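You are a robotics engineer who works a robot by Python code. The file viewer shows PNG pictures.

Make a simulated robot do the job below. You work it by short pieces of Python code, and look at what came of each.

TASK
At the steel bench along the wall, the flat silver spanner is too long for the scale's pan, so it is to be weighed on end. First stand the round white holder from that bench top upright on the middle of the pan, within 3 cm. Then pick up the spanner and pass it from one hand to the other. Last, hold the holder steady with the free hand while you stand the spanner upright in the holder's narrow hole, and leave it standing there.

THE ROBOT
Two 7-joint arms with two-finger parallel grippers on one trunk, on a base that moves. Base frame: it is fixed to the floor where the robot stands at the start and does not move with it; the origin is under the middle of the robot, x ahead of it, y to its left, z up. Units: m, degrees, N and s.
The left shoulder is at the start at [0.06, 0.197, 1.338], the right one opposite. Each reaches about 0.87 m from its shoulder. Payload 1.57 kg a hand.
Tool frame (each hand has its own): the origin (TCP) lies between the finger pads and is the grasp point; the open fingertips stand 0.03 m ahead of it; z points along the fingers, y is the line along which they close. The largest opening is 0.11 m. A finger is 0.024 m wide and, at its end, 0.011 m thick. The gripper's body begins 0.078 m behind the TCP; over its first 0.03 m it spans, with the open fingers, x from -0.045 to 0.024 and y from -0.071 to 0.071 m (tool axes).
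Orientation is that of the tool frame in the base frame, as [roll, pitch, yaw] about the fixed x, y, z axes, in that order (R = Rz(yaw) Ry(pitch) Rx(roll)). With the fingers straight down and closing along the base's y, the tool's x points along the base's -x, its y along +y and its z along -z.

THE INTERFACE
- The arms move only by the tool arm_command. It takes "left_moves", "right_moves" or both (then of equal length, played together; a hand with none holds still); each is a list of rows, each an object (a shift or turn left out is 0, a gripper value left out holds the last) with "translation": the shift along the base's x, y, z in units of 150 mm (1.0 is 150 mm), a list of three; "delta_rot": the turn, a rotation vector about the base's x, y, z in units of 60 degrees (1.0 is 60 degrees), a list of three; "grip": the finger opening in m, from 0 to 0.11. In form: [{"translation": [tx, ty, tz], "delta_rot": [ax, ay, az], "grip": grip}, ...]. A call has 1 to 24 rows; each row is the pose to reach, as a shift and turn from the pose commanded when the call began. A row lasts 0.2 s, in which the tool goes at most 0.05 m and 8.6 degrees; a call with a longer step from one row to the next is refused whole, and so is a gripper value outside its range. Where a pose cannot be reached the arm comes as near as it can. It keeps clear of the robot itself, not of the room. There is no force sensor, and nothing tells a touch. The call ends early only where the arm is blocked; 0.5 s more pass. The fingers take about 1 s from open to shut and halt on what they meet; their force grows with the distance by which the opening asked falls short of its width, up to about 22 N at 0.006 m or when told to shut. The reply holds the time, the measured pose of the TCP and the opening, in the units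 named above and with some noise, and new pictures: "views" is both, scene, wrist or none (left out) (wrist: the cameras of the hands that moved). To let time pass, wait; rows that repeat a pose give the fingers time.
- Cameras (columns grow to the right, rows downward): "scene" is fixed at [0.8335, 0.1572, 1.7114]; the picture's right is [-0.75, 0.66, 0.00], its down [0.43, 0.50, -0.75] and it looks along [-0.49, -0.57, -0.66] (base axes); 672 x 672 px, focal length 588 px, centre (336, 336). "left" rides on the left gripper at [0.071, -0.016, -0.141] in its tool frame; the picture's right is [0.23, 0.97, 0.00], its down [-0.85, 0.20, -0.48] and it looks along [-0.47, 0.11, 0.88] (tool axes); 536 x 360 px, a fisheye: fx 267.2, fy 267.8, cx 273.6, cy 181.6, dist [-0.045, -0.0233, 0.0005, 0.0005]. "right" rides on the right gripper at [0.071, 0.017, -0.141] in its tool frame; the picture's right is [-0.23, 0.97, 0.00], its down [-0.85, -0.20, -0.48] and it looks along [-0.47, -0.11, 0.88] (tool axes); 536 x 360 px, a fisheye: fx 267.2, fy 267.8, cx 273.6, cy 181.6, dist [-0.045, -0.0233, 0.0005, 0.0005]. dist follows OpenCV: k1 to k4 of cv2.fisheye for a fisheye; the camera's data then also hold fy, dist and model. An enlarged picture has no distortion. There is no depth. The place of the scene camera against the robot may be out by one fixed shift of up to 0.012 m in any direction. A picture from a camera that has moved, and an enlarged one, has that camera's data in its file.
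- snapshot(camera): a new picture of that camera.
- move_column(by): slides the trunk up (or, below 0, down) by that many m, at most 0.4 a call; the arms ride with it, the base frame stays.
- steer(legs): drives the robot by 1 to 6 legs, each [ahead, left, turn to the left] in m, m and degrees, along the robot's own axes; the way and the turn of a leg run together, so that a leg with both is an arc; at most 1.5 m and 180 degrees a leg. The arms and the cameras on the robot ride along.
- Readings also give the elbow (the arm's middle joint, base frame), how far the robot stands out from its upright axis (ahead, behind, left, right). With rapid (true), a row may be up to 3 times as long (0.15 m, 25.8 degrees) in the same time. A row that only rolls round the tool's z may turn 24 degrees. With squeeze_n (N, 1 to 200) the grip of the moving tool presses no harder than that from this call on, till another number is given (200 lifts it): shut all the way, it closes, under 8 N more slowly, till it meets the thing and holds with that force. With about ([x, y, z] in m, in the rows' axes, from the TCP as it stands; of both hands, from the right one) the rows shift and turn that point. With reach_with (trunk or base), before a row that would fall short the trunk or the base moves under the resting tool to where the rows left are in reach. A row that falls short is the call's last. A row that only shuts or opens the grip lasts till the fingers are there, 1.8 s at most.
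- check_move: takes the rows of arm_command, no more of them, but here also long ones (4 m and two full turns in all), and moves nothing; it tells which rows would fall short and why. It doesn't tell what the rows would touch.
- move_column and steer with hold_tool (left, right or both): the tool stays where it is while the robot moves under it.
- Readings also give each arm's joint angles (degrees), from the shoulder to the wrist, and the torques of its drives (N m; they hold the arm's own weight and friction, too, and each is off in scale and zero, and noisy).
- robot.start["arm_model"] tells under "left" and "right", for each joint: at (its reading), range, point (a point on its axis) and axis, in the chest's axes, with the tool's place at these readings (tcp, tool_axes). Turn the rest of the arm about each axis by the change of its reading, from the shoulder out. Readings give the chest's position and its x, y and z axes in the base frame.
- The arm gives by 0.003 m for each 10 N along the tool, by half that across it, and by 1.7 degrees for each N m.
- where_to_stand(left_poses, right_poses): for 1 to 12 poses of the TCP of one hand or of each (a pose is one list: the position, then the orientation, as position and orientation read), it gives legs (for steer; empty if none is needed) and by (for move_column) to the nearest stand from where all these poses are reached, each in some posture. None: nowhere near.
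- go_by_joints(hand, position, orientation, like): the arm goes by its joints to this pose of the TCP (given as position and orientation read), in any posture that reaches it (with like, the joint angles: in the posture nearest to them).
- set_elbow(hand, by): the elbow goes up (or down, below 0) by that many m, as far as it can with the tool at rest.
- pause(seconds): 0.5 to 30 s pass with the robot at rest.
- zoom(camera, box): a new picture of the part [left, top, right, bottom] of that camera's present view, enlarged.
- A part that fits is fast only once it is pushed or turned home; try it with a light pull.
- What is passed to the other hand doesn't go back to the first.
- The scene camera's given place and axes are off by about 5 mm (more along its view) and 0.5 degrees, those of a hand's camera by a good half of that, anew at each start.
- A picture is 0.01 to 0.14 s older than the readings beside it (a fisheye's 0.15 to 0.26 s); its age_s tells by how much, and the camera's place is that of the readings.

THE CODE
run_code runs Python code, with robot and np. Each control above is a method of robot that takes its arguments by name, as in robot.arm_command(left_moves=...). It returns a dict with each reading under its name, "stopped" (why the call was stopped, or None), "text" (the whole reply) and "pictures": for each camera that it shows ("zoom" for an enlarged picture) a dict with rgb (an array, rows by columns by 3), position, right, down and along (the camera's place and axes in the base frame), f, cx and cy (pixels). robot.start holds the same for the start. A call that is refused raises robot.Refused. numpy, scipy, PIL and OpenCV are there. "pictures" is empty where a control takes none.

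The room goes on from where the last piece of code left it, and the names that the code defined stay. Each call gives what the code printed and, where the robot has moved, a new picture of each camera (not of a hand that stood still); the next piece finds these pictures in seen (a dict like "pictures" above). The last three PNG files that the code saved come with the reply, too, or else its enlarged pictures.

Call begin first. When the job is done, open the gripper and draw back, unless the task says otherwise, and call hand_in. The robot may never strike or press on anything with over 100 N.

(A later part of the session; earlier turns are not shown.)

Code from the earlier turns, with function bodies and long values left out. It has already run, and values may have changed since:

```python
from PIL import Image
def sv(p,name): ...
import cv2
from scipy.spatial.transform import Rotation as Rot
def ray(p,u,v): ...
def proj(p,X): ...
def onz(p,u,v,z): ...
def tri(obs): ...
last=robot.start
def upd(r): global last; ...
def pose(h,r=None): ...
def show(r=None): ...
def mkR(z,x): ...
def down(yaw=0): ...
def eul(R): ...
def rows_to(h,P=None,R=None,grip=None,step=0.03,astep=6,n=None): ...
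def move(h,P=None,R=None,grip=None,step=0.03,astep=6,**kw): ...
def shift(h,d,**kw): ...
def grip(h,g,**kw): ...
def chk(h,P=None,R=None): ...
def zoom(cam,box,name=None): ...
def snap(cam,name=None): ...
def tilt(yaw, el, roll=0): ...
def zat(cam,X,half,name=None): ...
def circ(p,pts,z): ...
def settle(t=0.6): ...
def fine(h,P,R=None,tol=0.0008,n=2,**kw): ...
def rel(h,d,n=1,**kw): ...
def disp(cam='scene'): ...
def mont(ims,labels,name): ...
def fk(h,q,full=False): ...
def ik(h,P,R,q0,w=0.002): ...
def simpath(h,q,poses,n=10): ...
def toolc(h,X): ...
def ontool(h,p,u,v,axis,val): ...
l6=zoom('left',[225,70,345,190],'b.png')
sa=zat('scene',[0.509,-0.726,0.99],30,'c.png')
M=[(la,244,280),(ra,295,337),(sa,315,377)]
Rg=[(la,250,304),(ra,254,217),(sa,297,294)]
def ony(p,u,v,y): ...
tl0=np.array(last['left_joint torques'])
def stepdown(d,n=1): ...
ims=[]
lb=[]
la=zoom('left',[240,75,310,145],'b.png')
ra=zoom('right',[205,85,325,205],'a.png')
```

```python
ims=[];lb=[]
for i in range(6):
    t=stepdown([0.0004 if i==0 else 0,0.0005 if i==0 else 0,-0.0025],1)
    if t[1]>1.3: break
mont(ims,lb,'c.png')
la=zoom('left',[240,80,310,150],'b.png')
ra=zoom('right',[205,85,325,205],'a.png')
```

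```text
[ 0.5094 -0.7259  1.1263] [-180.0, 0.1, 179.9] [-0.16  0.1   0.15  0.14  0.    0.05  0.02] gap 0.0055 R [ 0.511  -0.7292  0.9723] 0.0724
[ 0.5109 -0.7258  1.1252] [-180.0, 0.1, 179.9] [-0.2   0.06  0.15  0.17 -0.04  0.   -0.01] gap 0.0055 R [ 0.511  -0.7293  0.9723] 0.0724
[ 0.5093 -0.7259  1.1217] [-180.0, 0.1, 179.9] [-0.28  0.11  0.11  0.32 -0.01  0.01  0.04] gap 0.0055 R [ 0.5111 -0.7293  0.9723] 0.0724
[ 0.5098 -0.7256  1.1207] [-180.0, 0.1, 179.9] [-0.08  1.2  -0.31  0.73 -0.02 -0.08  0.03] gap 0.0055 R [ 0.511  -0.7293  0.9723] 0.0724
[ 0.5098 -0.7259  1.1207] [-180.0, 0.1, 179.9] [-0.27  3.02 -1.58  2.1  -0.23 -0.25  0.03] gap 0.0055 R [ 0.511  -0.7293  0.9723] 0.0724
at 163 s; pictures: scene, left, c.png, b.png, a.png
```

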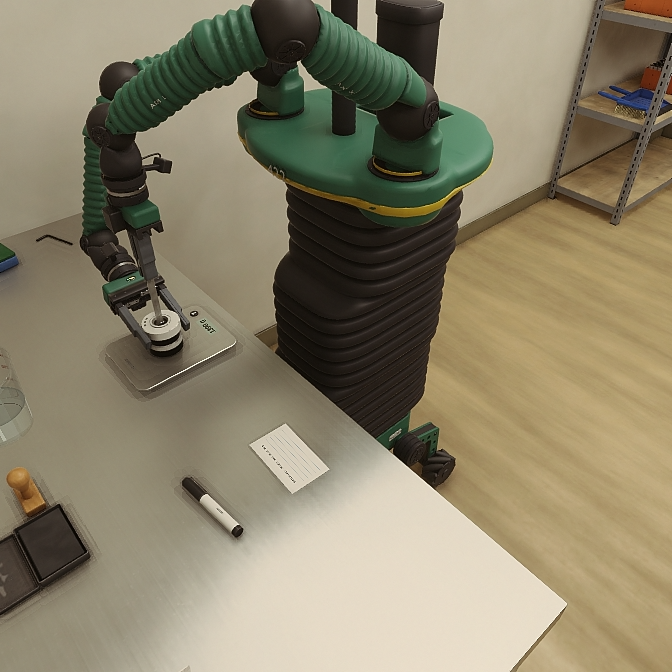

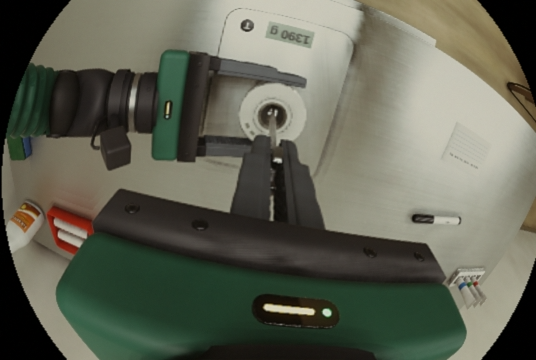

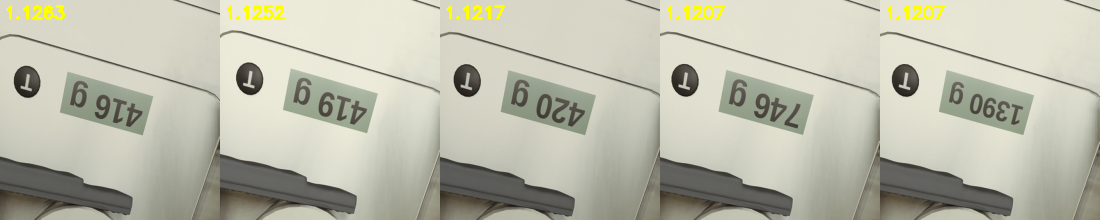

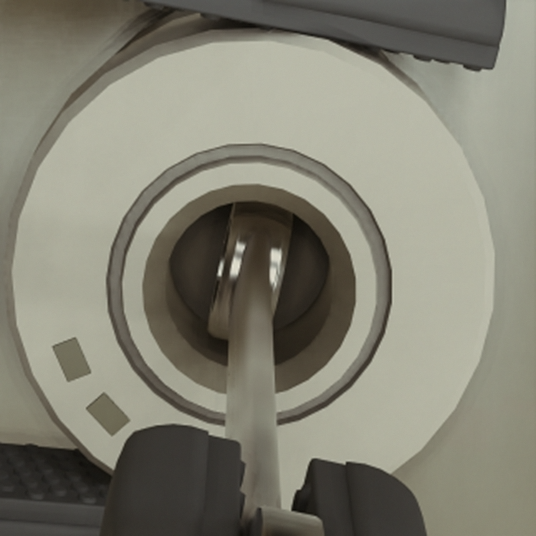

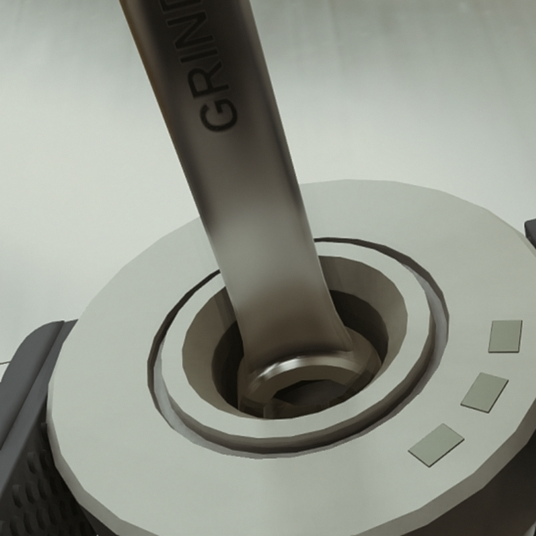

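```python
ims=[];lb=[]
for i in range(5):
    t=stepdown([0,0,0.0015],1)
mont(ims,lb,'c.png')
ra=zoom('right',[205,85,325,205],'a.png')
```

```text
[ 0.51   -0.726   1.1207] [179.9, 0.0, 179.9] [-0.21  2.15 -0.78  1.2  -0.16 -0.18  0.03] gap 0.0055 R [ 0.511  -0.7293  0.9723] 0.0724
[ 0.5101 -0.7259  1.1207] [-180.0, 0.0, 179.9] [-0.06  0.51  0.05  0.22 -0.14 -0.05 -0.04] gap 0.0055 R [ 0.511  -0.7293  0.9723] 0.0724
[ 0.5103 -0.7246  1.1211] [-180.0, 0.1, 179.9] [-0.22  0.19  0.03  0.3  -0.01  0.02  0.02] gap 0.0055 R [ 0.511  -0.7293  0.9723] 0.0724
[ 0.5102 -0.7258  1.1224] [-180.0, 0.1, 179.9] [-0.11  0.24 -0.14  0.35 -0.04  0.01  0.01] gap 0.0055 R [ 0.511  -0.7293  0.9723] 0.0724
[ 0.5103 -0.7247  1.1245] [-180.0, 0.1, 179.9] [-0.15 -0.16 -0.14  0.65 -0.04  0.01  0.07] gap 0.0055 R [ 0.511  -0.7293  0.9723] 0.0724
at 168 s; pictures: scene, left, c.png, a.png
```

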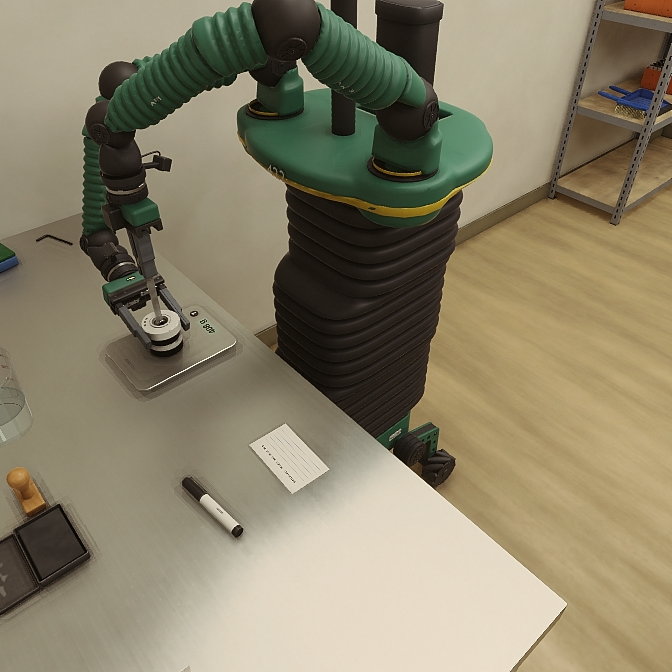

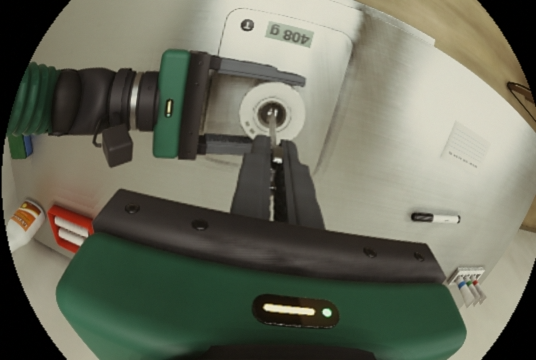

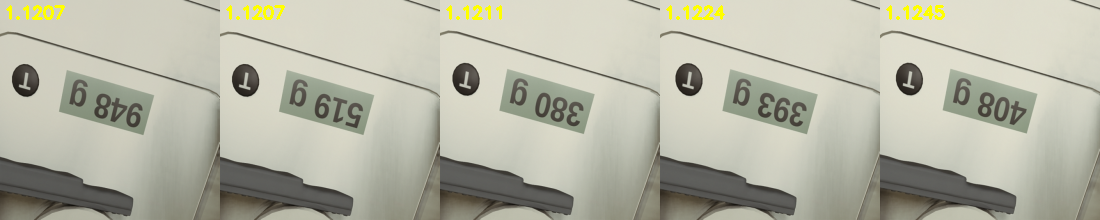

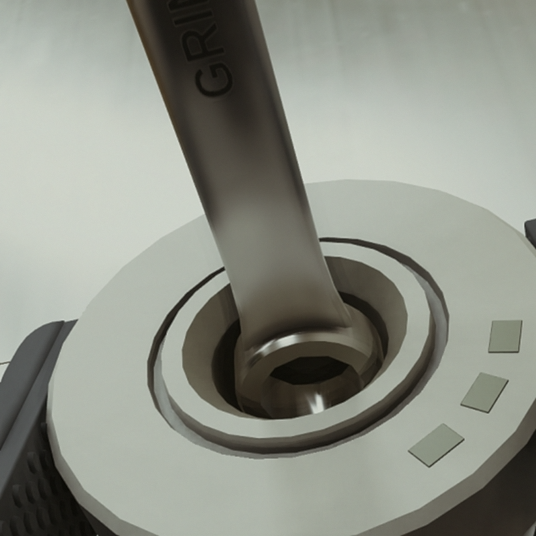

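```python
def rotabout(h,rv,about,d=(0,0,0),n=2):
    rows=[{'translation':list(map(float,np.array(d)*(i+1)/n/0.15)),'delta_rot':list(map(float,np.array(rv)*(i+1)/n/60))} for i in range(n)]
    return upd(robot.arm_command(**{h+'_moves':rows},about=list(map(float,about))))
RING=np.array([-0.0003,-0.0014,0.151])
def ringw():
    p,R=pose('left');return p+R.apply(RING)
def lean(rv,d=(0,0,0)):
    rotabout('left',rv,pose('left')[1].apply(RING),d);settle(0.6)
    print('ring',ringw(),last['left_orientation'],np.array(last['left_joint torques'])-tl0,'gap',last['left_finger_gap'],'Rtq',last['right_joint torques'])
    ims.append(disp('left'));lb.append(last['left_orientation'][:2])
    im2.append(cv2.resize(np.asarray(zoom('right',[175,20,355,200])['rgb']).astype(np.uint8),(300,300),interpolation=cv2.INTER_AREA))
ims=[];lb=[];im2=[]
ring0=ringw();print(ring0)
lean([0,-3,0],[0,-0.0005,-0.0015])
for i in range(3): lean([0,-3,0])
mont(ims,lb,'c.png');mont(im2,lb,'b.png')
ra=zoom('right',[205,85,325,205],'a.png')
```

```text
[ 0.5109 -0.7261  0.9735]
ring [ 0.5097 -0.727   0.9725] [-179.9, 2.9, -180.0] [-0.34  0.35 -0.09  0.23 -0.09 -0.02 -0.04] gap 0.0055 Rtq [0.06, -15.27, 1.73, -2.16, 0.3, 0.44, -0.02]
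ring [ 0.5093 -0.7291  0.9724] [-179.8, 5.9, 180.0] [-0.33  0.88 -0.14  0.42 -0.13 -0.05  0.  ] gap 0.0055 Rtq [0.04, -15.39, 1.68, -2.12, 0.25, 0.46, -0.03]
ring [ 0.5119 -0.7276  0.9725] [-179.8, 8.9, -180.0] [-0.15  0.89 -0.58  0.25 -0.24 -0.09  0.06] gap 0.0055 Rtq [-0.01, -15.12, 1.77, -2.27, 0.27, 0.5, -0.01]
ring [ 0.5101 -0.7278  0.9722] [-179.8, 11.9, -179.9] [-0.21  1.49 -0.84  0.49 -0.22 -0.06  0.  ] gap 0.0055 Rtq [-0.09, -15.33, 1.78, -2.38, 0.29, 0.45, -0.02]
at 174 s; pictures: scene, left, c.png, b.png, a.png
```

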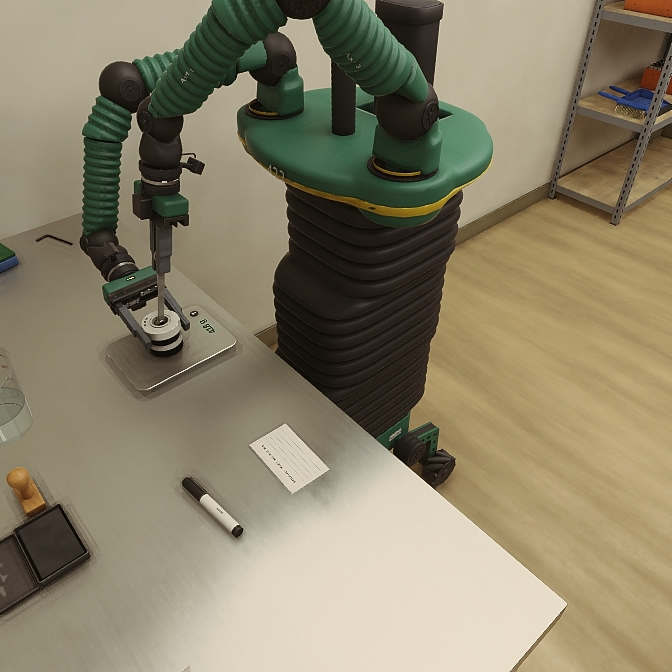

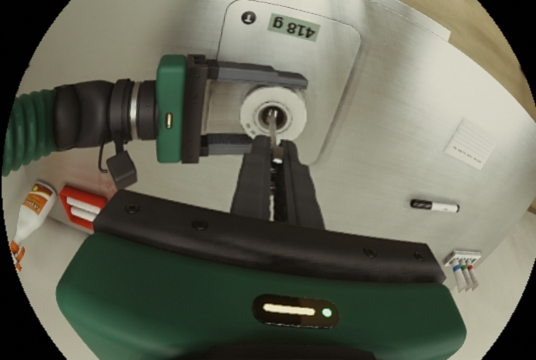

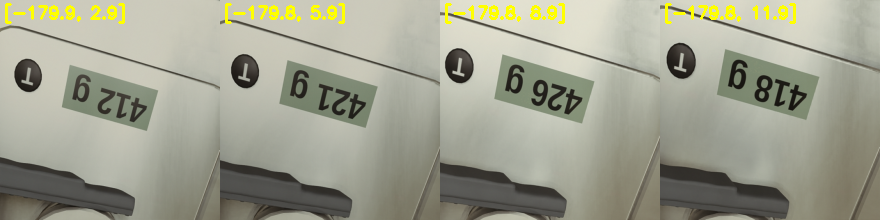

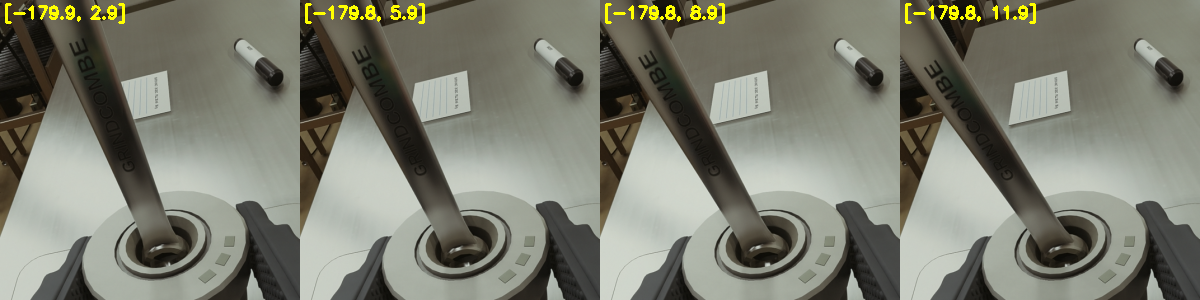

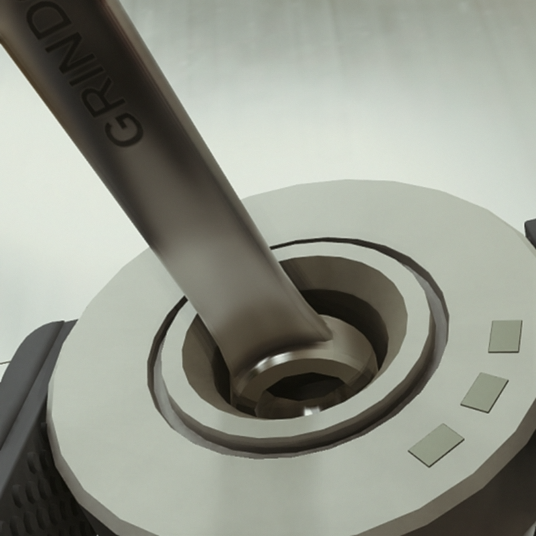

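```python
ims=[];lb=[];im2=[]
for i in range(4): lean([0,3,0],[0,0.0003,0])
show()
tl0=np.array(last['left_joint torques'])
ims=[];lb=[]
for i in range(6):
    t=stepdown([0,0,-0.002],1)
    if t[1]>6.0: break
mont(ims,lb,'c.png')
ra=zoom('right',[205,85,325,205],'a.png')
la=zoom('left',[240,80,310,150],'b.png')
```

```text
ring [ 0.5109 -0.7278  0.9721] [-179.8, 9.3, 179.9] [-0.32  1.35 -0.51  0.47 -0.22 -0.06  0.03] gap 0.0055 Rtq [0.08, -15.47, 1.95, -2.32, 0.27, 0.46, -0.02]
ring [ 0.5112 -0.7271  0.9719] [-179.7, 6.4, 180.0] [-0.11  0.89 -0.22  0.3  -0.17 -0.09  0.02] gap 0.0055 Rtq [0.1, -15.33, 1.89, -2.11, 0.31, 0.43, -0.04]
ring [ 0.5097 -0.7269  0.9722] [-180.0, 3.3, -180.0] [-0.1   0.28  0.11  0.3  -0.11 -0.02  0.05] gap 0.0055 Rtq [0.01, -15.28, 1.69, -2.17, 0.28, 0.5, 0.0]
ring [ 0.5114 -0.7257  0.9716] [180.0, 0.1, -179.9] [-0.06  0.01  0.08  0.04 -0.01  0.06 -0.01] gap 0.0055 Rtq [0.08, -15.36, 1.92, -2.07, 0.29, 0.45, -0.01]
t 179.5 stopped None base [-0.0008, -0.7279, 0.4] chest [0.0031, -0.7281, 1.3386] out [0.568, 0.299, 0.285, 0.316]
  left [0.5108, -0.7243, 1.1226] [180.0, 0.1, -179.9] gap 0.0055 q [6.7, 51.5, 45.9, 89.7, -42.2, 57.1, 52.0] tq [-0.7, -10.74, 2.92, -4.92, -0.22, -0.08, 0.07] elb [0.3169, -0.5223, 1.5128]
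  right [0.5111, -0.7294, 0.9723] [179.6, -70.3, 90.2] gap 0.0724 q [12.0, 84.9, 10.5, 76.3, 69.0, 65.3, 22.3] tq [0.08, -15.36, 1.92, -2.07, 0.29, 0.45, -0.01] elb [0.3661, -0.9834, 1.3303]
[ 0.5102 -0.7259  1.1217] [180.0, 0.1, -179.9] [-0.05 -0.05 -0.11  0.1  -0.04 -0.05  0.01] gap 0.0055 R [ 0.5111 -0.7294  0.9723] 0.0724
[ 0.5104 -0.725   1.1208] [180.0, 0.1, -179.9] [ 0.19  0.92 -0.72  1.   -0.01 -0.11 -0.02] gap 0.0055 R [ 0.511  -0.7294  0.9723] 0.0724
[ 0.51   -0.7248  1.1208] [-179.9, 0.3, -180.0] [-0.17  2.8  -1.16  1.75 -0.03 -0.07  0.01] gap 0.0055 R [ 0.511  -0.7294  0.9723] 0.0724
[ 0.5103 -0.7253  1.1207] [179.9, 0.2, -180.0] [-0.05  3.93 -1.96  2.42 -0.12 -0.29  0.  ] gap 0.0055 R [ 0.5109 -0.7294  0.9723] 0.0724
[ 0.5123 -0.7249  1.1205] [179.9, 0.3, -179.8] [-0.2   5.67 -2.74  3.19 -0.01 -0.25  0.  ] gap 0.0055 R [ 0.5109 -0.7294  0.9723] 0.0724
[ 0.5106 -0.7261  1.1195] [179.8, 0.4, -180.0] [-0.37  5.66 -2.87  4.15  0.11 -0.17  0.03] gap 0.0057 R [ 0.5108 -0.7294  0.9723] 0.0724
at 186 s; pictures: scene, left, c.png, a.png, b.png
```

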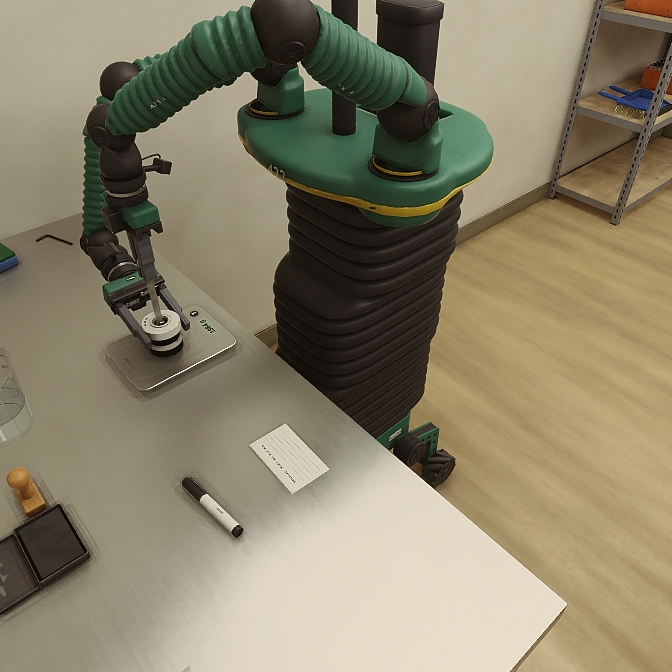

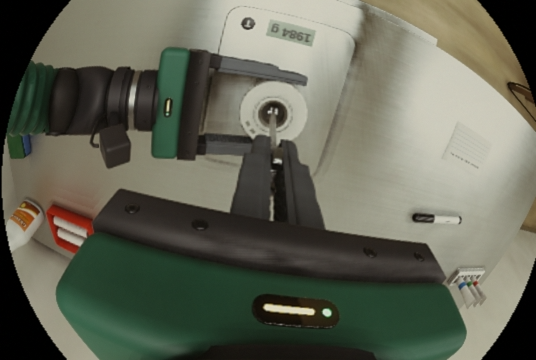

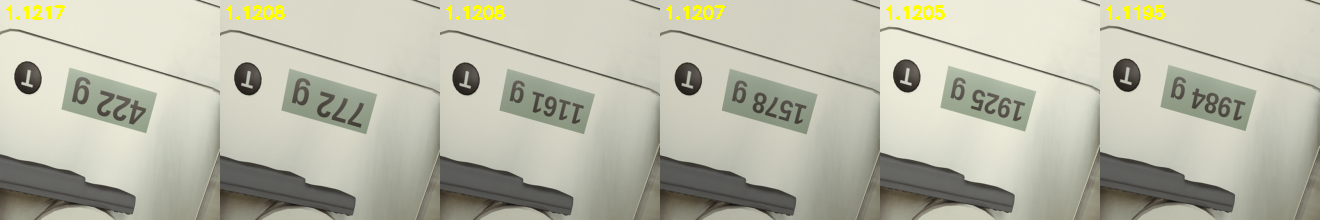

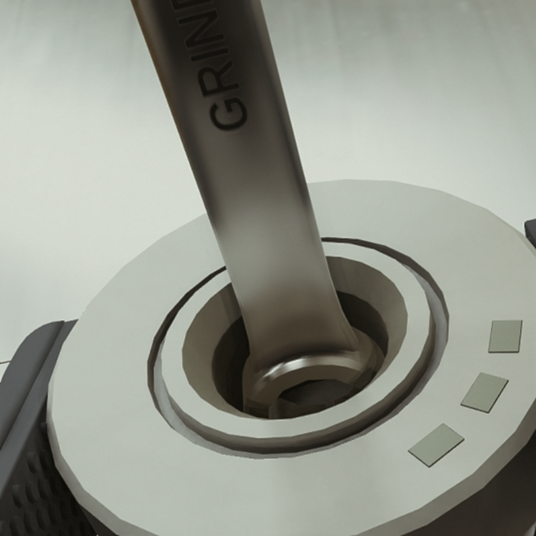

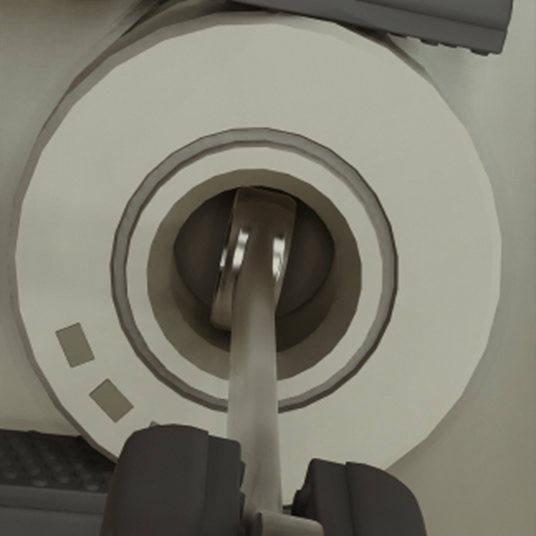

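```python
ims=[];lb=[]
for d in (0.004,0.003,0.0015,0.0015,0.0015):
    t=stepdown([0,0,d],1)
mont(ims,lb,'c.png')
ra=zoom('right',[175,10,365,200],'a.png')
la=zoom('left',[225,80,325,180],'b.png')
```

```text
[ 0.5102 -0.7264  1.1195] [179.8, 0.5, -180.0] [-0.54  3.49 -1.48  2.4   0.35 -0.08  0.03] gap 0.0057 R [ 0.5108 -0.7294  0.9723] 0.0724
[ 0.5104 -0.7259  1.1196] [179.9, 0.4, -180.0] [-0.24  1.47 -0.26  1.05  0.27  0.03  0.01] gap 0.0057 R [ 0.5108 -0.7294  0.9723] 0.0724
[ 0.5105 -0.7258  1.1201] [179.9, 0.2, -179.9] [-0.02 -0.39  0.19  0.13  0.   -0.05  0.02] gap 0.0057 R [ 0.511  -0.7294  0.9723] 0.0724
[ 0.5106 -0.7255  1.121 ] [179.9, 0.2, -179.9] [-0.31  0.22  0.25  0.48  0.   -0.06  0.03] gap 0.0057 R [ 0.511  -0.7294  0.9723] 0.0724
[ 0.5117 -0.7249  1.1237] [179.9, 0.2, -179.9] [-0.09 -0.06  0.11  0.18 -0.01 -0.08  0.02] gap 0.0057 R [ 0.511  -0.7294  0.9723] 0.0724
at 191 s; pictures: scene, left, c.png, a.png, b.png
```

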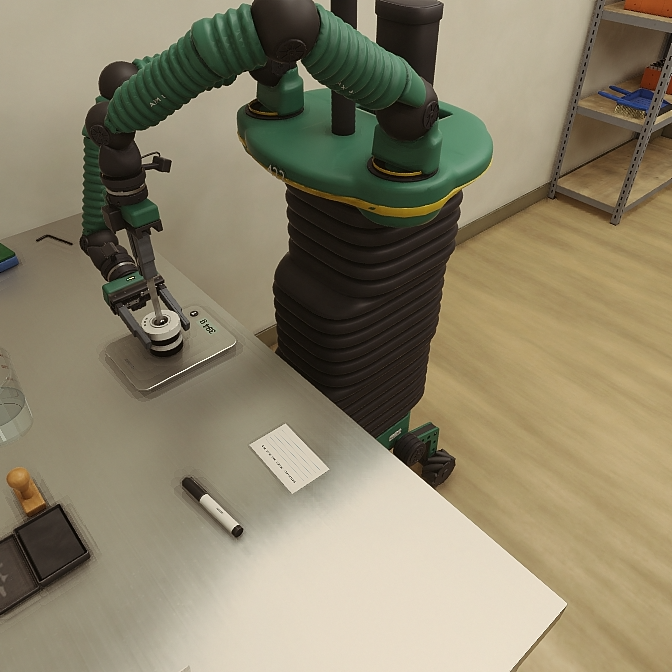

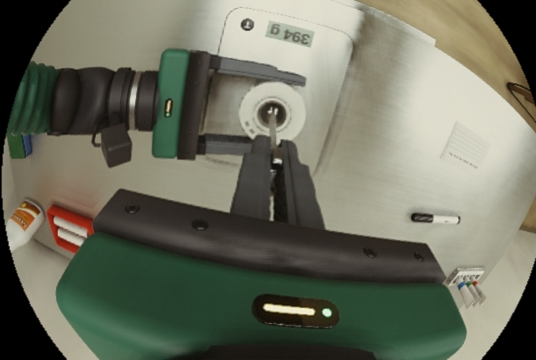

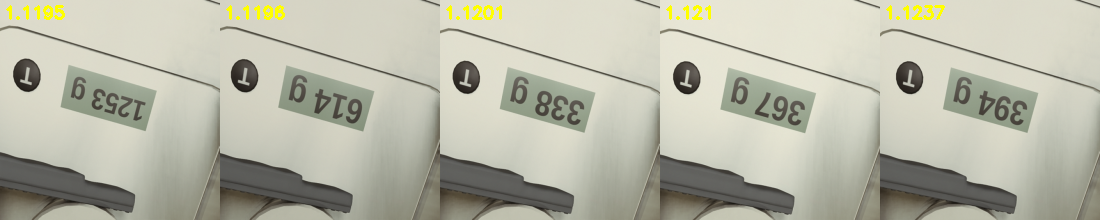

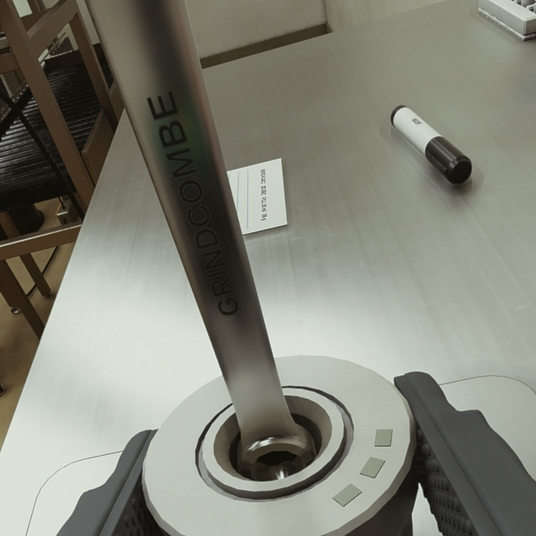

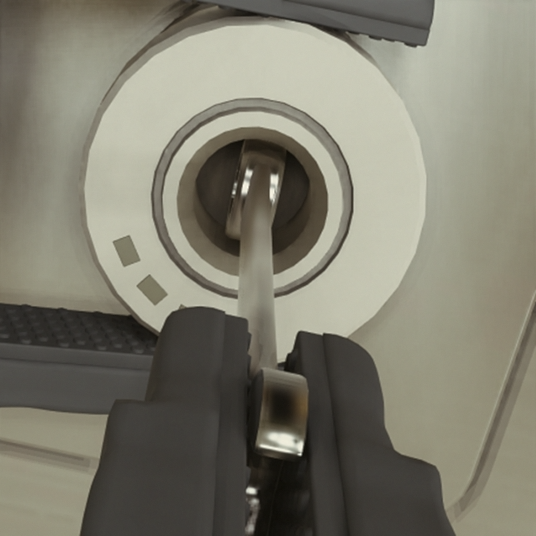

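```python
ims=[];lb=[];im2=[]
RING=np.array([0,0,0.150])
stepdown([-0.0008,-0.0004,-0.0045],2)
for i in range(6): 
    rotabout('left',[0,0,-15],[0,0,-0.15],n=4);settle(0.5)
    print(pose('left')[0],last['left_orientation'],last['left_joint torques'],last['left_finger_gap'],pose('right')[0])
    ims.append(disp('scene'));lb.append(last['left_orientation'][2])
mont(ims,lb,'c.png');show()
ra=zoom('right',[175,10,365,200],'a.png')
la=zoom('left',[225,80,325,180],'b.png')
```

```text
[ 0.5092 -0.7254  1.1195] [179.9, 0.3, -179.9] [ 0.    0.58 -0.09  0.45  0.02 -0.09 -0.03] gap 0.0057 R [ 0.511  -0.7294  0.9723] 0.0724
[ 0.509  -0.7256  1.1195] [-179.8, 0.4, 165.1] [-1.02, -9.2, 3.03, -3.43, 0.04, -0.11, 0.11] 0.0057 [ 0.511  -0.7294  0.9723]
[ 0.5085 -0.724   1.1196] [-179.7, 0.1, 150.2] [-1.08, -9.53, 2.7, -3.52, -0.16, -0.2, 0.06] 0.0057 [ 0.511  -0.7294  0.9723]
[ 0.5081 -0.7236  1.1196] [-179.6, 0.3, 135.0] [-0.52, -9.15, 3.07, -3.6, -0.11, -0.02, 0.06] 0.0057 [ 0.5109 -0.7294  0.9723]
[ 0.51   -0.7255  1.119 ] [-179.8, 0.0, 119.9] [-1.06, -9.22, 3.07, -3.45, -0.21, -0.16, 0.13] 0.0057 [ 0.5109 -0.7294  0.9723]
[ 0.5097 -0.7254  1.1189] [-179.8, 0.0, 105.0] [-1.1, -8.31, 2.49, -2.79, -0.07, -0.17, 0.08] 0.0057 [ 0.5109 -0.7294  0.9723]
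[ 0.5079 -0.7249  1.1186] [-179.9, 0.3, 90.0] [-0.81, -9.54, 3.74, -2.87, -0.21, -0.22, 0.08] 0.0057 [ 0.5109 -0.7294  0.9723]
t 202.7 stopped None base [-0.0008, -0.7279, 0.4] chest [0.0012, -0.7278, 1.3371] out [0.568, 0.299, 0.312, 0.316]
  left [0.5079, -0.7249, 1.1186] [-179.9, 0.3, 90.0] gap 0.0057 q [15.0, 60.6, 61.6, 90.2, -57.4, 65.0, -29.9] tq [-0.81, -9.54, 3.74, -2.87, -0.21, -0.22, 0.08] elb [0.3345, -0.4863, 1.474]
  right [0.5109, -0.7294, 0.9723] [179.6, -70.2, 90.3] gap 0.0724 q [12.0, 84.7, 10.6, 76.5, 69.0, 65.2, 22.3] tq [-0.23, -15.32, 2.22, -2.34, 0.32, 0.75, -0.02] elb [0.367, -0.9797, 1.3331]
at 203 s; pictures: scene, left, c.png, a.png, b.png
```

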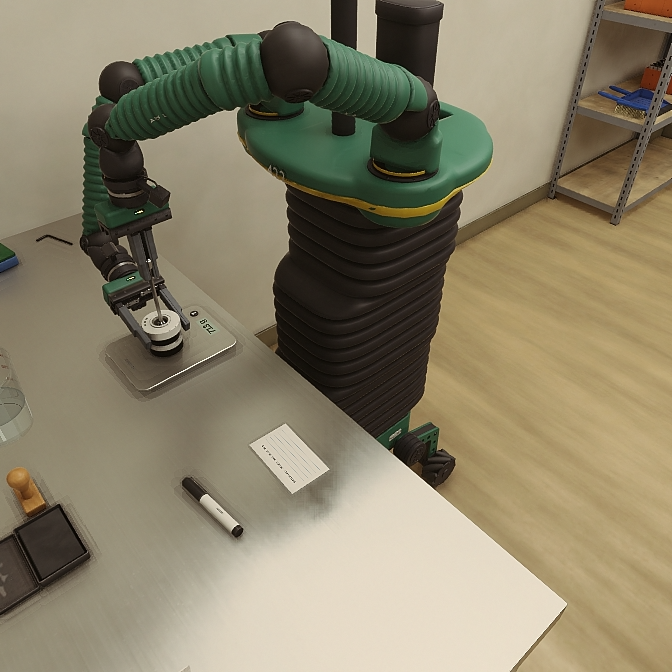

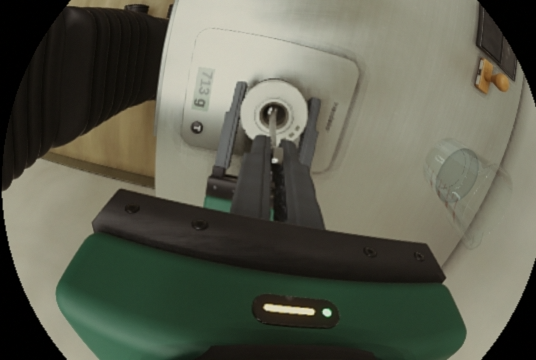

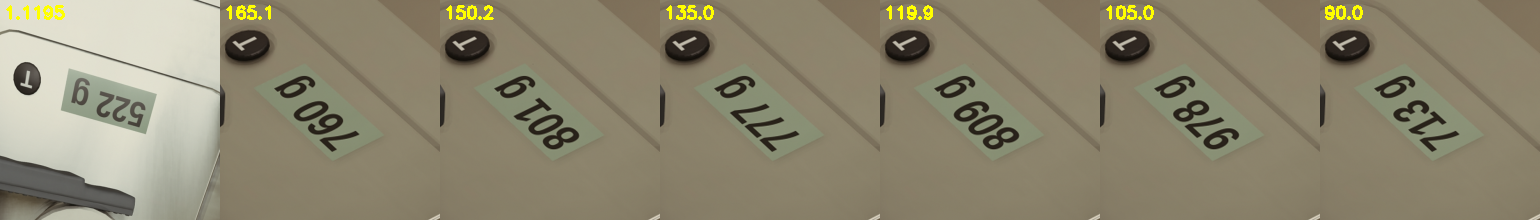

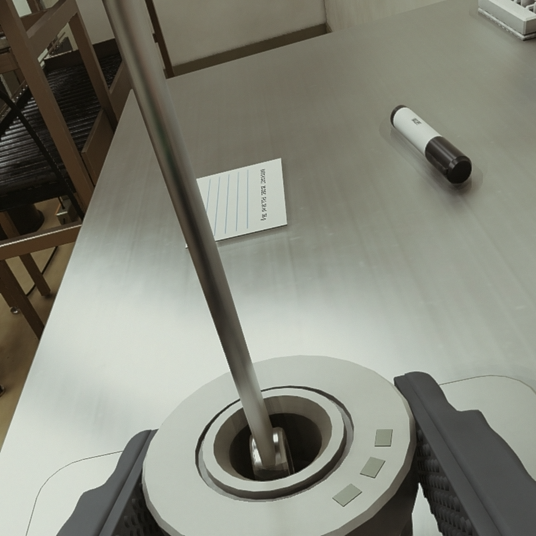

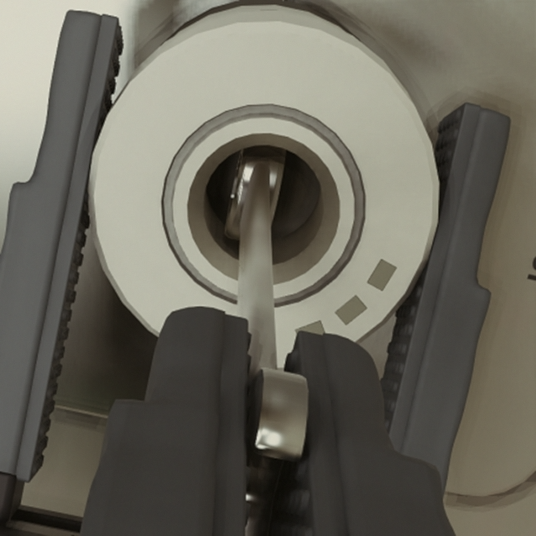

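```python
def tq(n=3):
    a=[]
    for i in range(n):
        settle(0.5);a.append(last['left_joint torques'])
    return np.mean(a,0)
def touch(maxn=7,d=0.001,th=0.8):
    t0=tq(2);out=[]
    for i in range(maxn):
        rel('left',[0,0,-d]);settle(0.5);t=np.array(last['left_joint torques'])-t0
        s=0.6*t[1]+0.7*t[3]-0.4*t[2]
        out.append((round(ringw()[2],4),round(s,2)))
        if s>th: break
    print(last['left_orientation'],ringw(),out)
    ims.append(disp('scene'));lb.append(round(ringw()[2],4))
    im2.append(cv2.resize(np.asarray(zoom('left',[240,80,310,150])['rgb']).astype(np.uint8),(300,300),interpolation=cv2.INTER_AREA))
ims=[];lb=[];im2=[]
rel('left',[0,0,0.002]);rel('left',[0.0018,0,0.002]);settle();print(ringw());ims.append(disp('scene'));lb.append('lifted')
im2.append(np.zeros((300,300,3),np.uint8))
touch()
for k in range(2):
    rel('left',[0,0,0.004],n=2)
    rotabout('left',[-6,0,0],pose('left')[1].apply(RING),n=4)
    touch()
mont(ims,lb,'c.png');mont(im2,lb,'b.png')
sa=zat('scene',[0.509,-0.726,1.02],50,'a.png')
```

```text
[ 0.5102 -0.7246  0.9731]
[-179.9, 0.4, 90.0] [ 0.5098 -0.7246  0.9702] [(np.float64(0.9711), np.float64(-0.11)), (np.float64(0.9702), np.float64(0.17)), (np.float64(0.9702), np.float64(1.01))]
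[-179.8, 6.2, 90.1] [ 0.51   -0.7264  0.9701] [(np.float64(0.9723), np.float64(-0.28)), (np.float64(0.9704), np.float64(-0.13)), (np.float64(0.9703), np.float64(-0.42)), (np.float64(0.9701), np.float64(0.82))]
[179.8, 12.6, 89.9] [ 0.5117 -0.7266  0.97  ] [(np.float64(0.9709), np.float64(0.05)), (np.float64(0.9709), np.float64(0.08)), (np.float64(0.9697), np.float64(-0.17)), (np.float64(0.9693), np.float64(0.56)), (np.float64(0.9694), np.float64(0.28)), (np.float64(0.97), np.float64(2.44))]
at 225 s; pictures: scene, left, c.png, b.png, a.png
```

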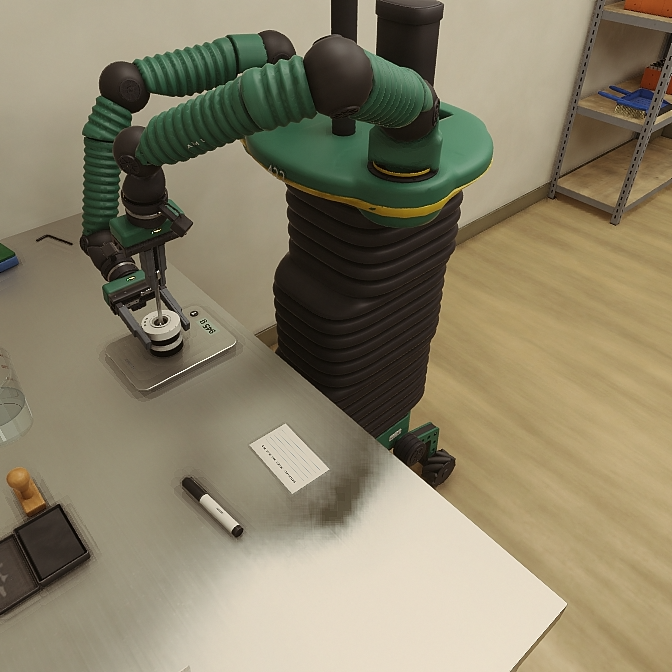

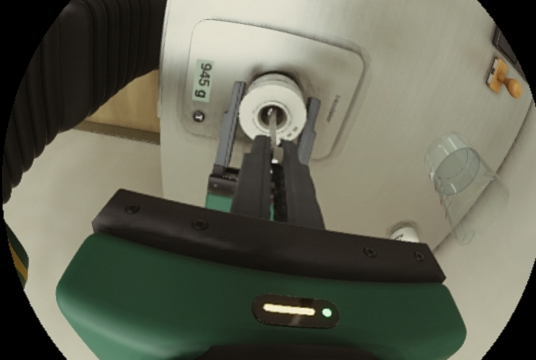

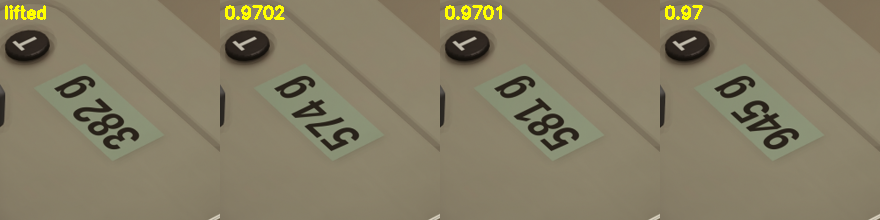

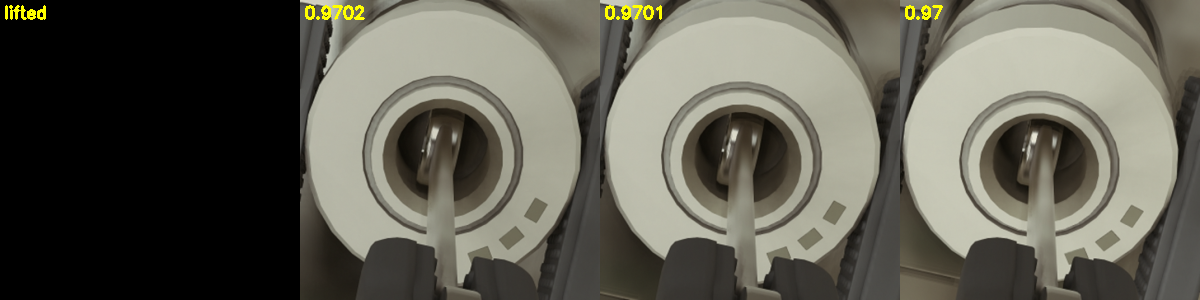

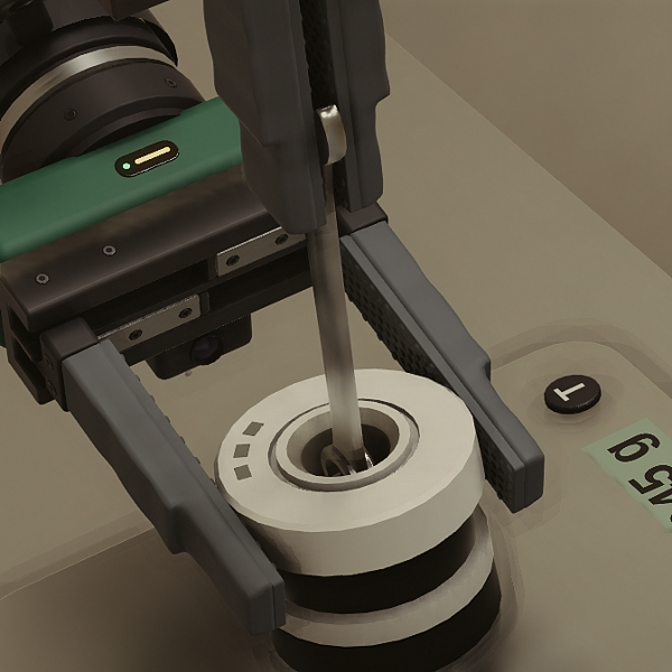

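```python
rel('left',[0,0,0.005],n=2)
p,R=pose('left')
rv=(down(-90)*R.inv()).as_rotvec(degrees=True);print(rv)
rotabout('left',rv,R.apply(RING),d=[-0.001,0.0007,0],n=8);settle(1.0);show();print(ringw())
lc=zoom('left',[225,70,345,190],'a.png')
A=np.asarray(l6['rgb']).astype(np.uint8);B=np.asarray(lc['rgb']).astype(np.uint8)
Image.fromarray(cv2.resize(np.hstack([A[140:460,150:290],B[140:460,150:290]]),None,fx=3,fy=3,interpolation=cv2.INTER_CUBIC)).save('b.png')
rc=zoom('right',[175,0,375,200],'c.png')
Rr=Rot.from_euler('xyz',[-14.2,-89.5,-75.8],degrees=True);Rl=Rot.from_euler('xyz',[-179.5,-0.4,179.9],degrees=True)
print('spanner axis in left tool at the pass',Rl.inv().apply(Rr.apply([-1,0,0])))
```

```text
[12.2999 -0.1103  0.1103]
t 228.4 stopped None base [-0.0008, -0.7279, 0.4] chest [0.0027, -0.7279, 1.3383] out [0.568, 0.299, 0.309, 0.316]
  left [0.5093, -0.7254, 1.1209] [-179.8, 0.1, 90.0] gap 0.0057 q [14.4, 60.4, 61.2, 89.3, -56.6, 65.6, -30.4] tq [-0.8, -10.47, 4.43, -3.82, -0.26, -0.11, 0.09] elb [0.3333, -0.4884, 1.4791]
  right [0.5111, -0.7292, 0.9723] [179.6, -70.2, 90.3] gap 0.0724 q [12.0, 84.7, 10.6, 76.6, 69.0, 65.2, 22.3] tq [0.21, -15.29, 1.67, -2.28, 0.32, 0.49, -0.01] elb [0.367, -0.9797, 1.3331]
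[ 0.5088 -0.7257  0.9709]
spanner axis in left tool at the pass [-0.0048  0.0172  0.9998]
at 228 s; pictures: scene, left, a.png, b.png, c.png
```

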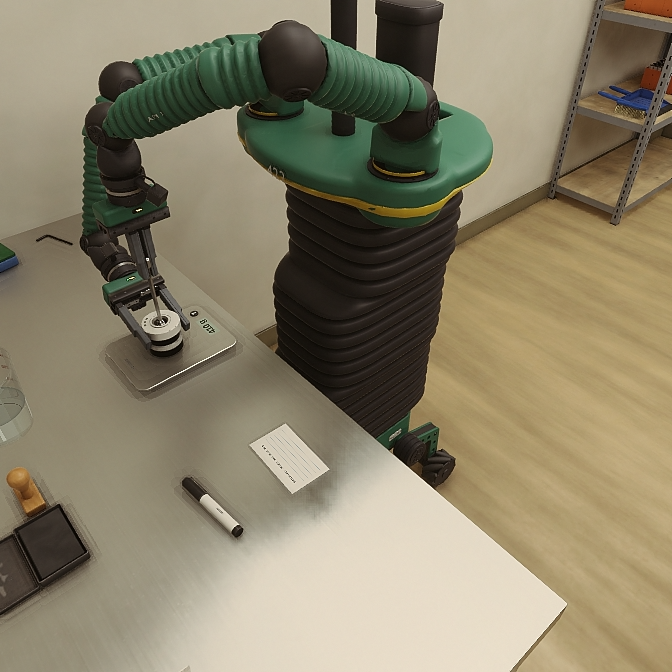

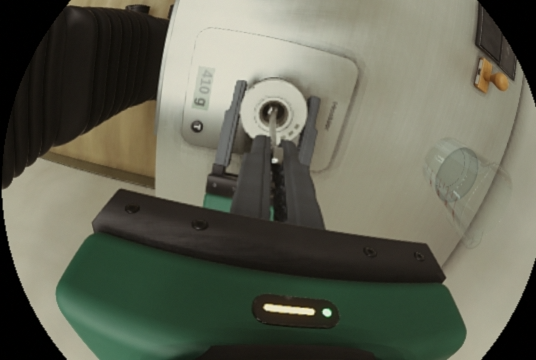

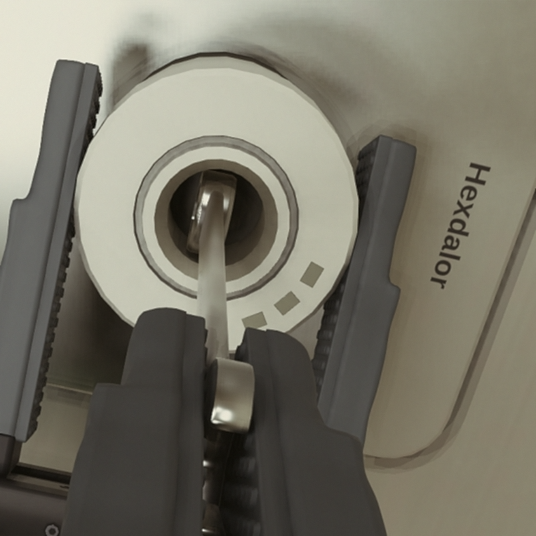

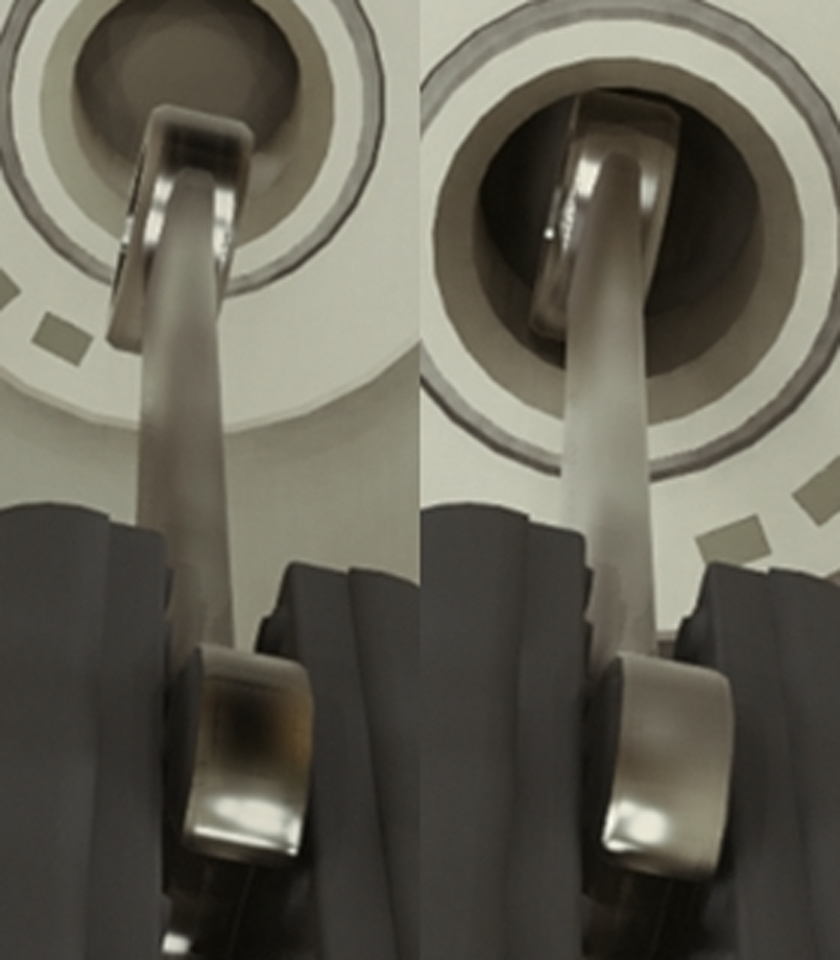

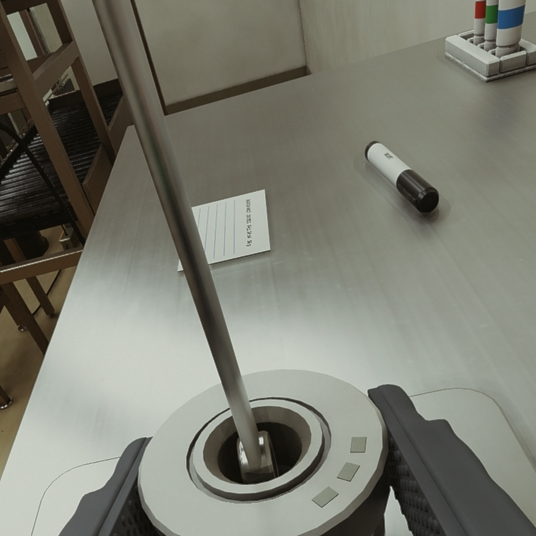

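```python
ims=[];lb=[];im2=[]
rel('left',[0.0008,0,0]);settle()
touch(maxn=4,th=0.6)
HB=[245,95,315,195]
def hs():
    p=zoom('left',[225,90,325,190]);return p
h_a=hs();ra0=zoom('right',[175,0,375,200])
t_0=last['time']
upd(robot.arm_command(left_moves=[{'translation':[0,0,0.0003],'grip':0.0105},{'translation':[0,0,0.0006],'grip':0.0},{'translation':[0,0,0.0006],'grip':0.0}]))
print('dt',last['time']-t_0);settle();show()
h_b=hs();ra1=zoom('right',[175,0,375,200])
ims.append(disp('scene'));lb.append('after')
Image.fromarray(np.hstack([h_a['rgb'],h_b['rgb']]).astype(np.uint8)).save('a.png')
Image.fromarray(np.hstack([ra0['rgb'],ra1['rgb']]).astype(np.uint8)).save('b.png')
mont(ims,lb,'c.png')
```

```text
[-179.7, 0.1, 90.0] [ 0.5098 -0.7263  0.9701] [(np.float64(0.9703), np.float64(-0.02)), (np.float64(0.9712), np.float64(-0.03)), (np.float64(0.9701), np.float64(0.53)), (np.float64(0.9701), np.float64(1.28))]
dt 1.1999999999999886
t 235.8 stopped None base [-0.0008, -0.7279, 0.4] chest [0.0027, -0.7279, 1.3383] out [0.568, 0.299, 0.307, 0.316]
  left [0.5104, -0.7253, 1.118] [-179.9, -0.4, 90.0] gap 0.0053 q [13.9, 60.5, 60.6, 89.4, -57.0, 65.3, -30.0] tq [-0.79, -10.67, 4.62, -3.68, -0.25, -0.15, 0.07] elb [0.3347, -0.4936, 1.4758]
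  right [0.5111, -0.7292, 0.9723] [179.6, -70.2, 90.3] gap 0.0724 q [12.0, 84.7, 10.6, 76.6, 69.0, 65.2, 22.3] tq [0.0, -15.43, 1.85, -2.15, 0.3, 0.49, -0.03] elb [0.367, -0.9797, 1.3331]
at 236 s; pictures: scene, left, a.png, b.png, c.png
```

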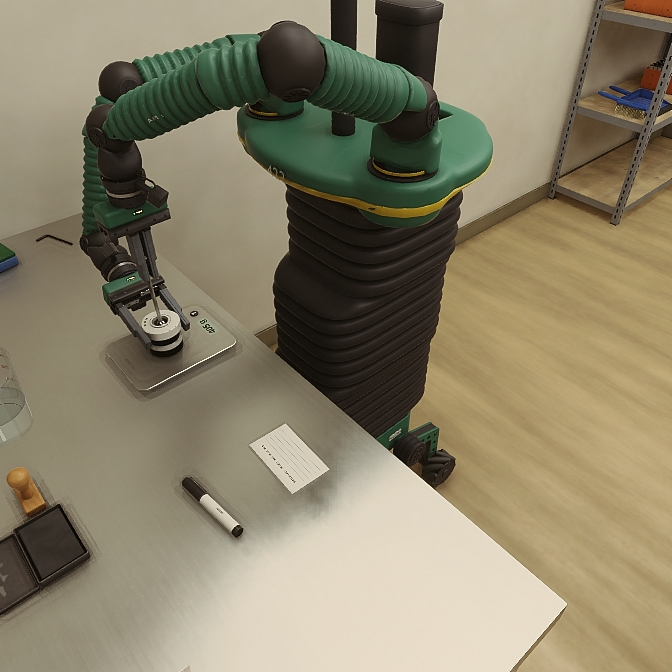

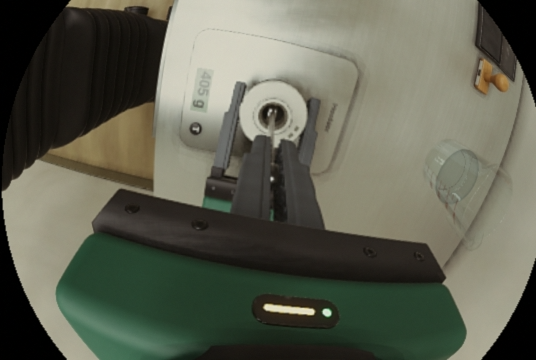

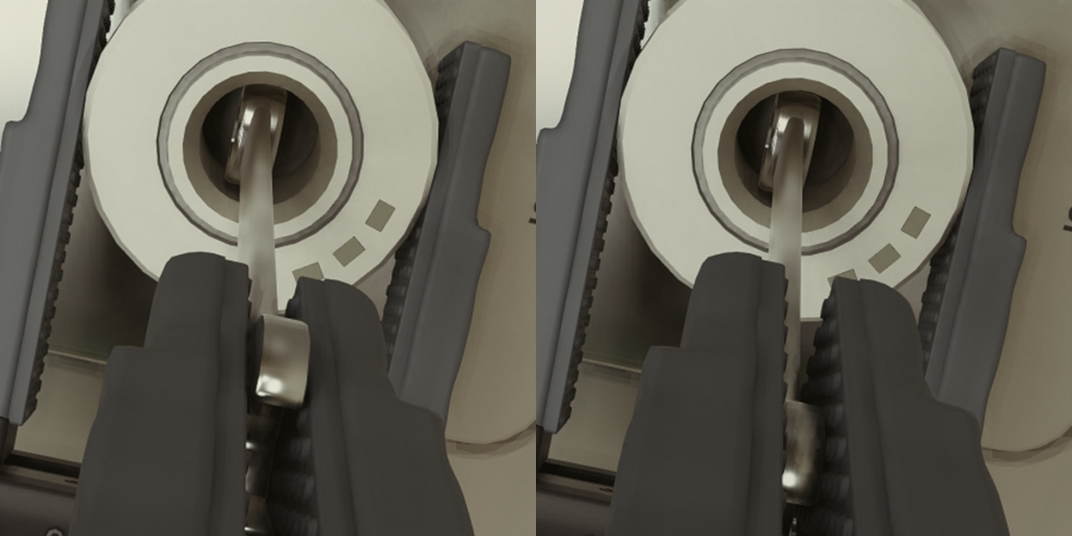

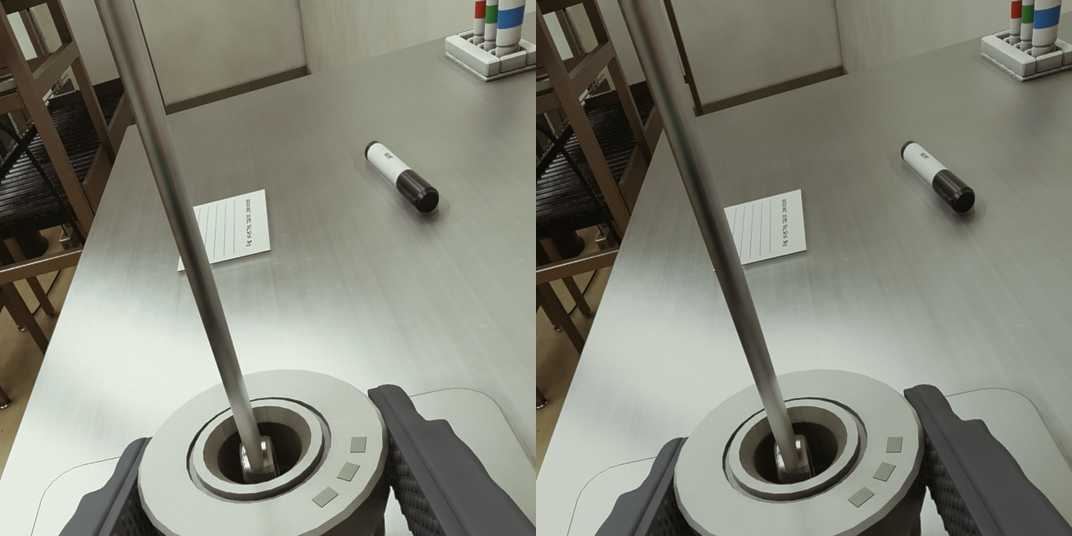

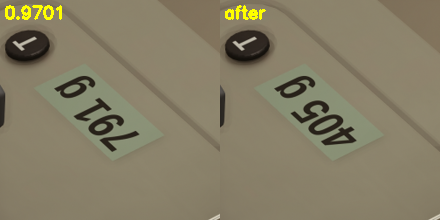

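```python
def crop(p,name,box=(150,140,290,536),k=2.4):
    B=np.asarray(p['rgb']).astype(float)[box[1]:box[3],box[0]:box[2]]
    B=(np.clip(B/190,0,1)**0.75*255).astype(np.uint8)
    im=cv2.resize(B,None,fx=k,fy=k,interpolation=cv2.INTER_CUBIC)
    if name: Image.fromarray(im).save(name)
    return im
ld=zoom('left',[225,70,345,190])
Image.fromarray(np.hstack([crop(l6,None),crop(lc,None),crop(ld,None)])).save('a.png')
sd=zat('scene',[0.509,-0.726,1.05],55,'b.png')
```

```text
at 236 s; pictures: a.png, b.png
```

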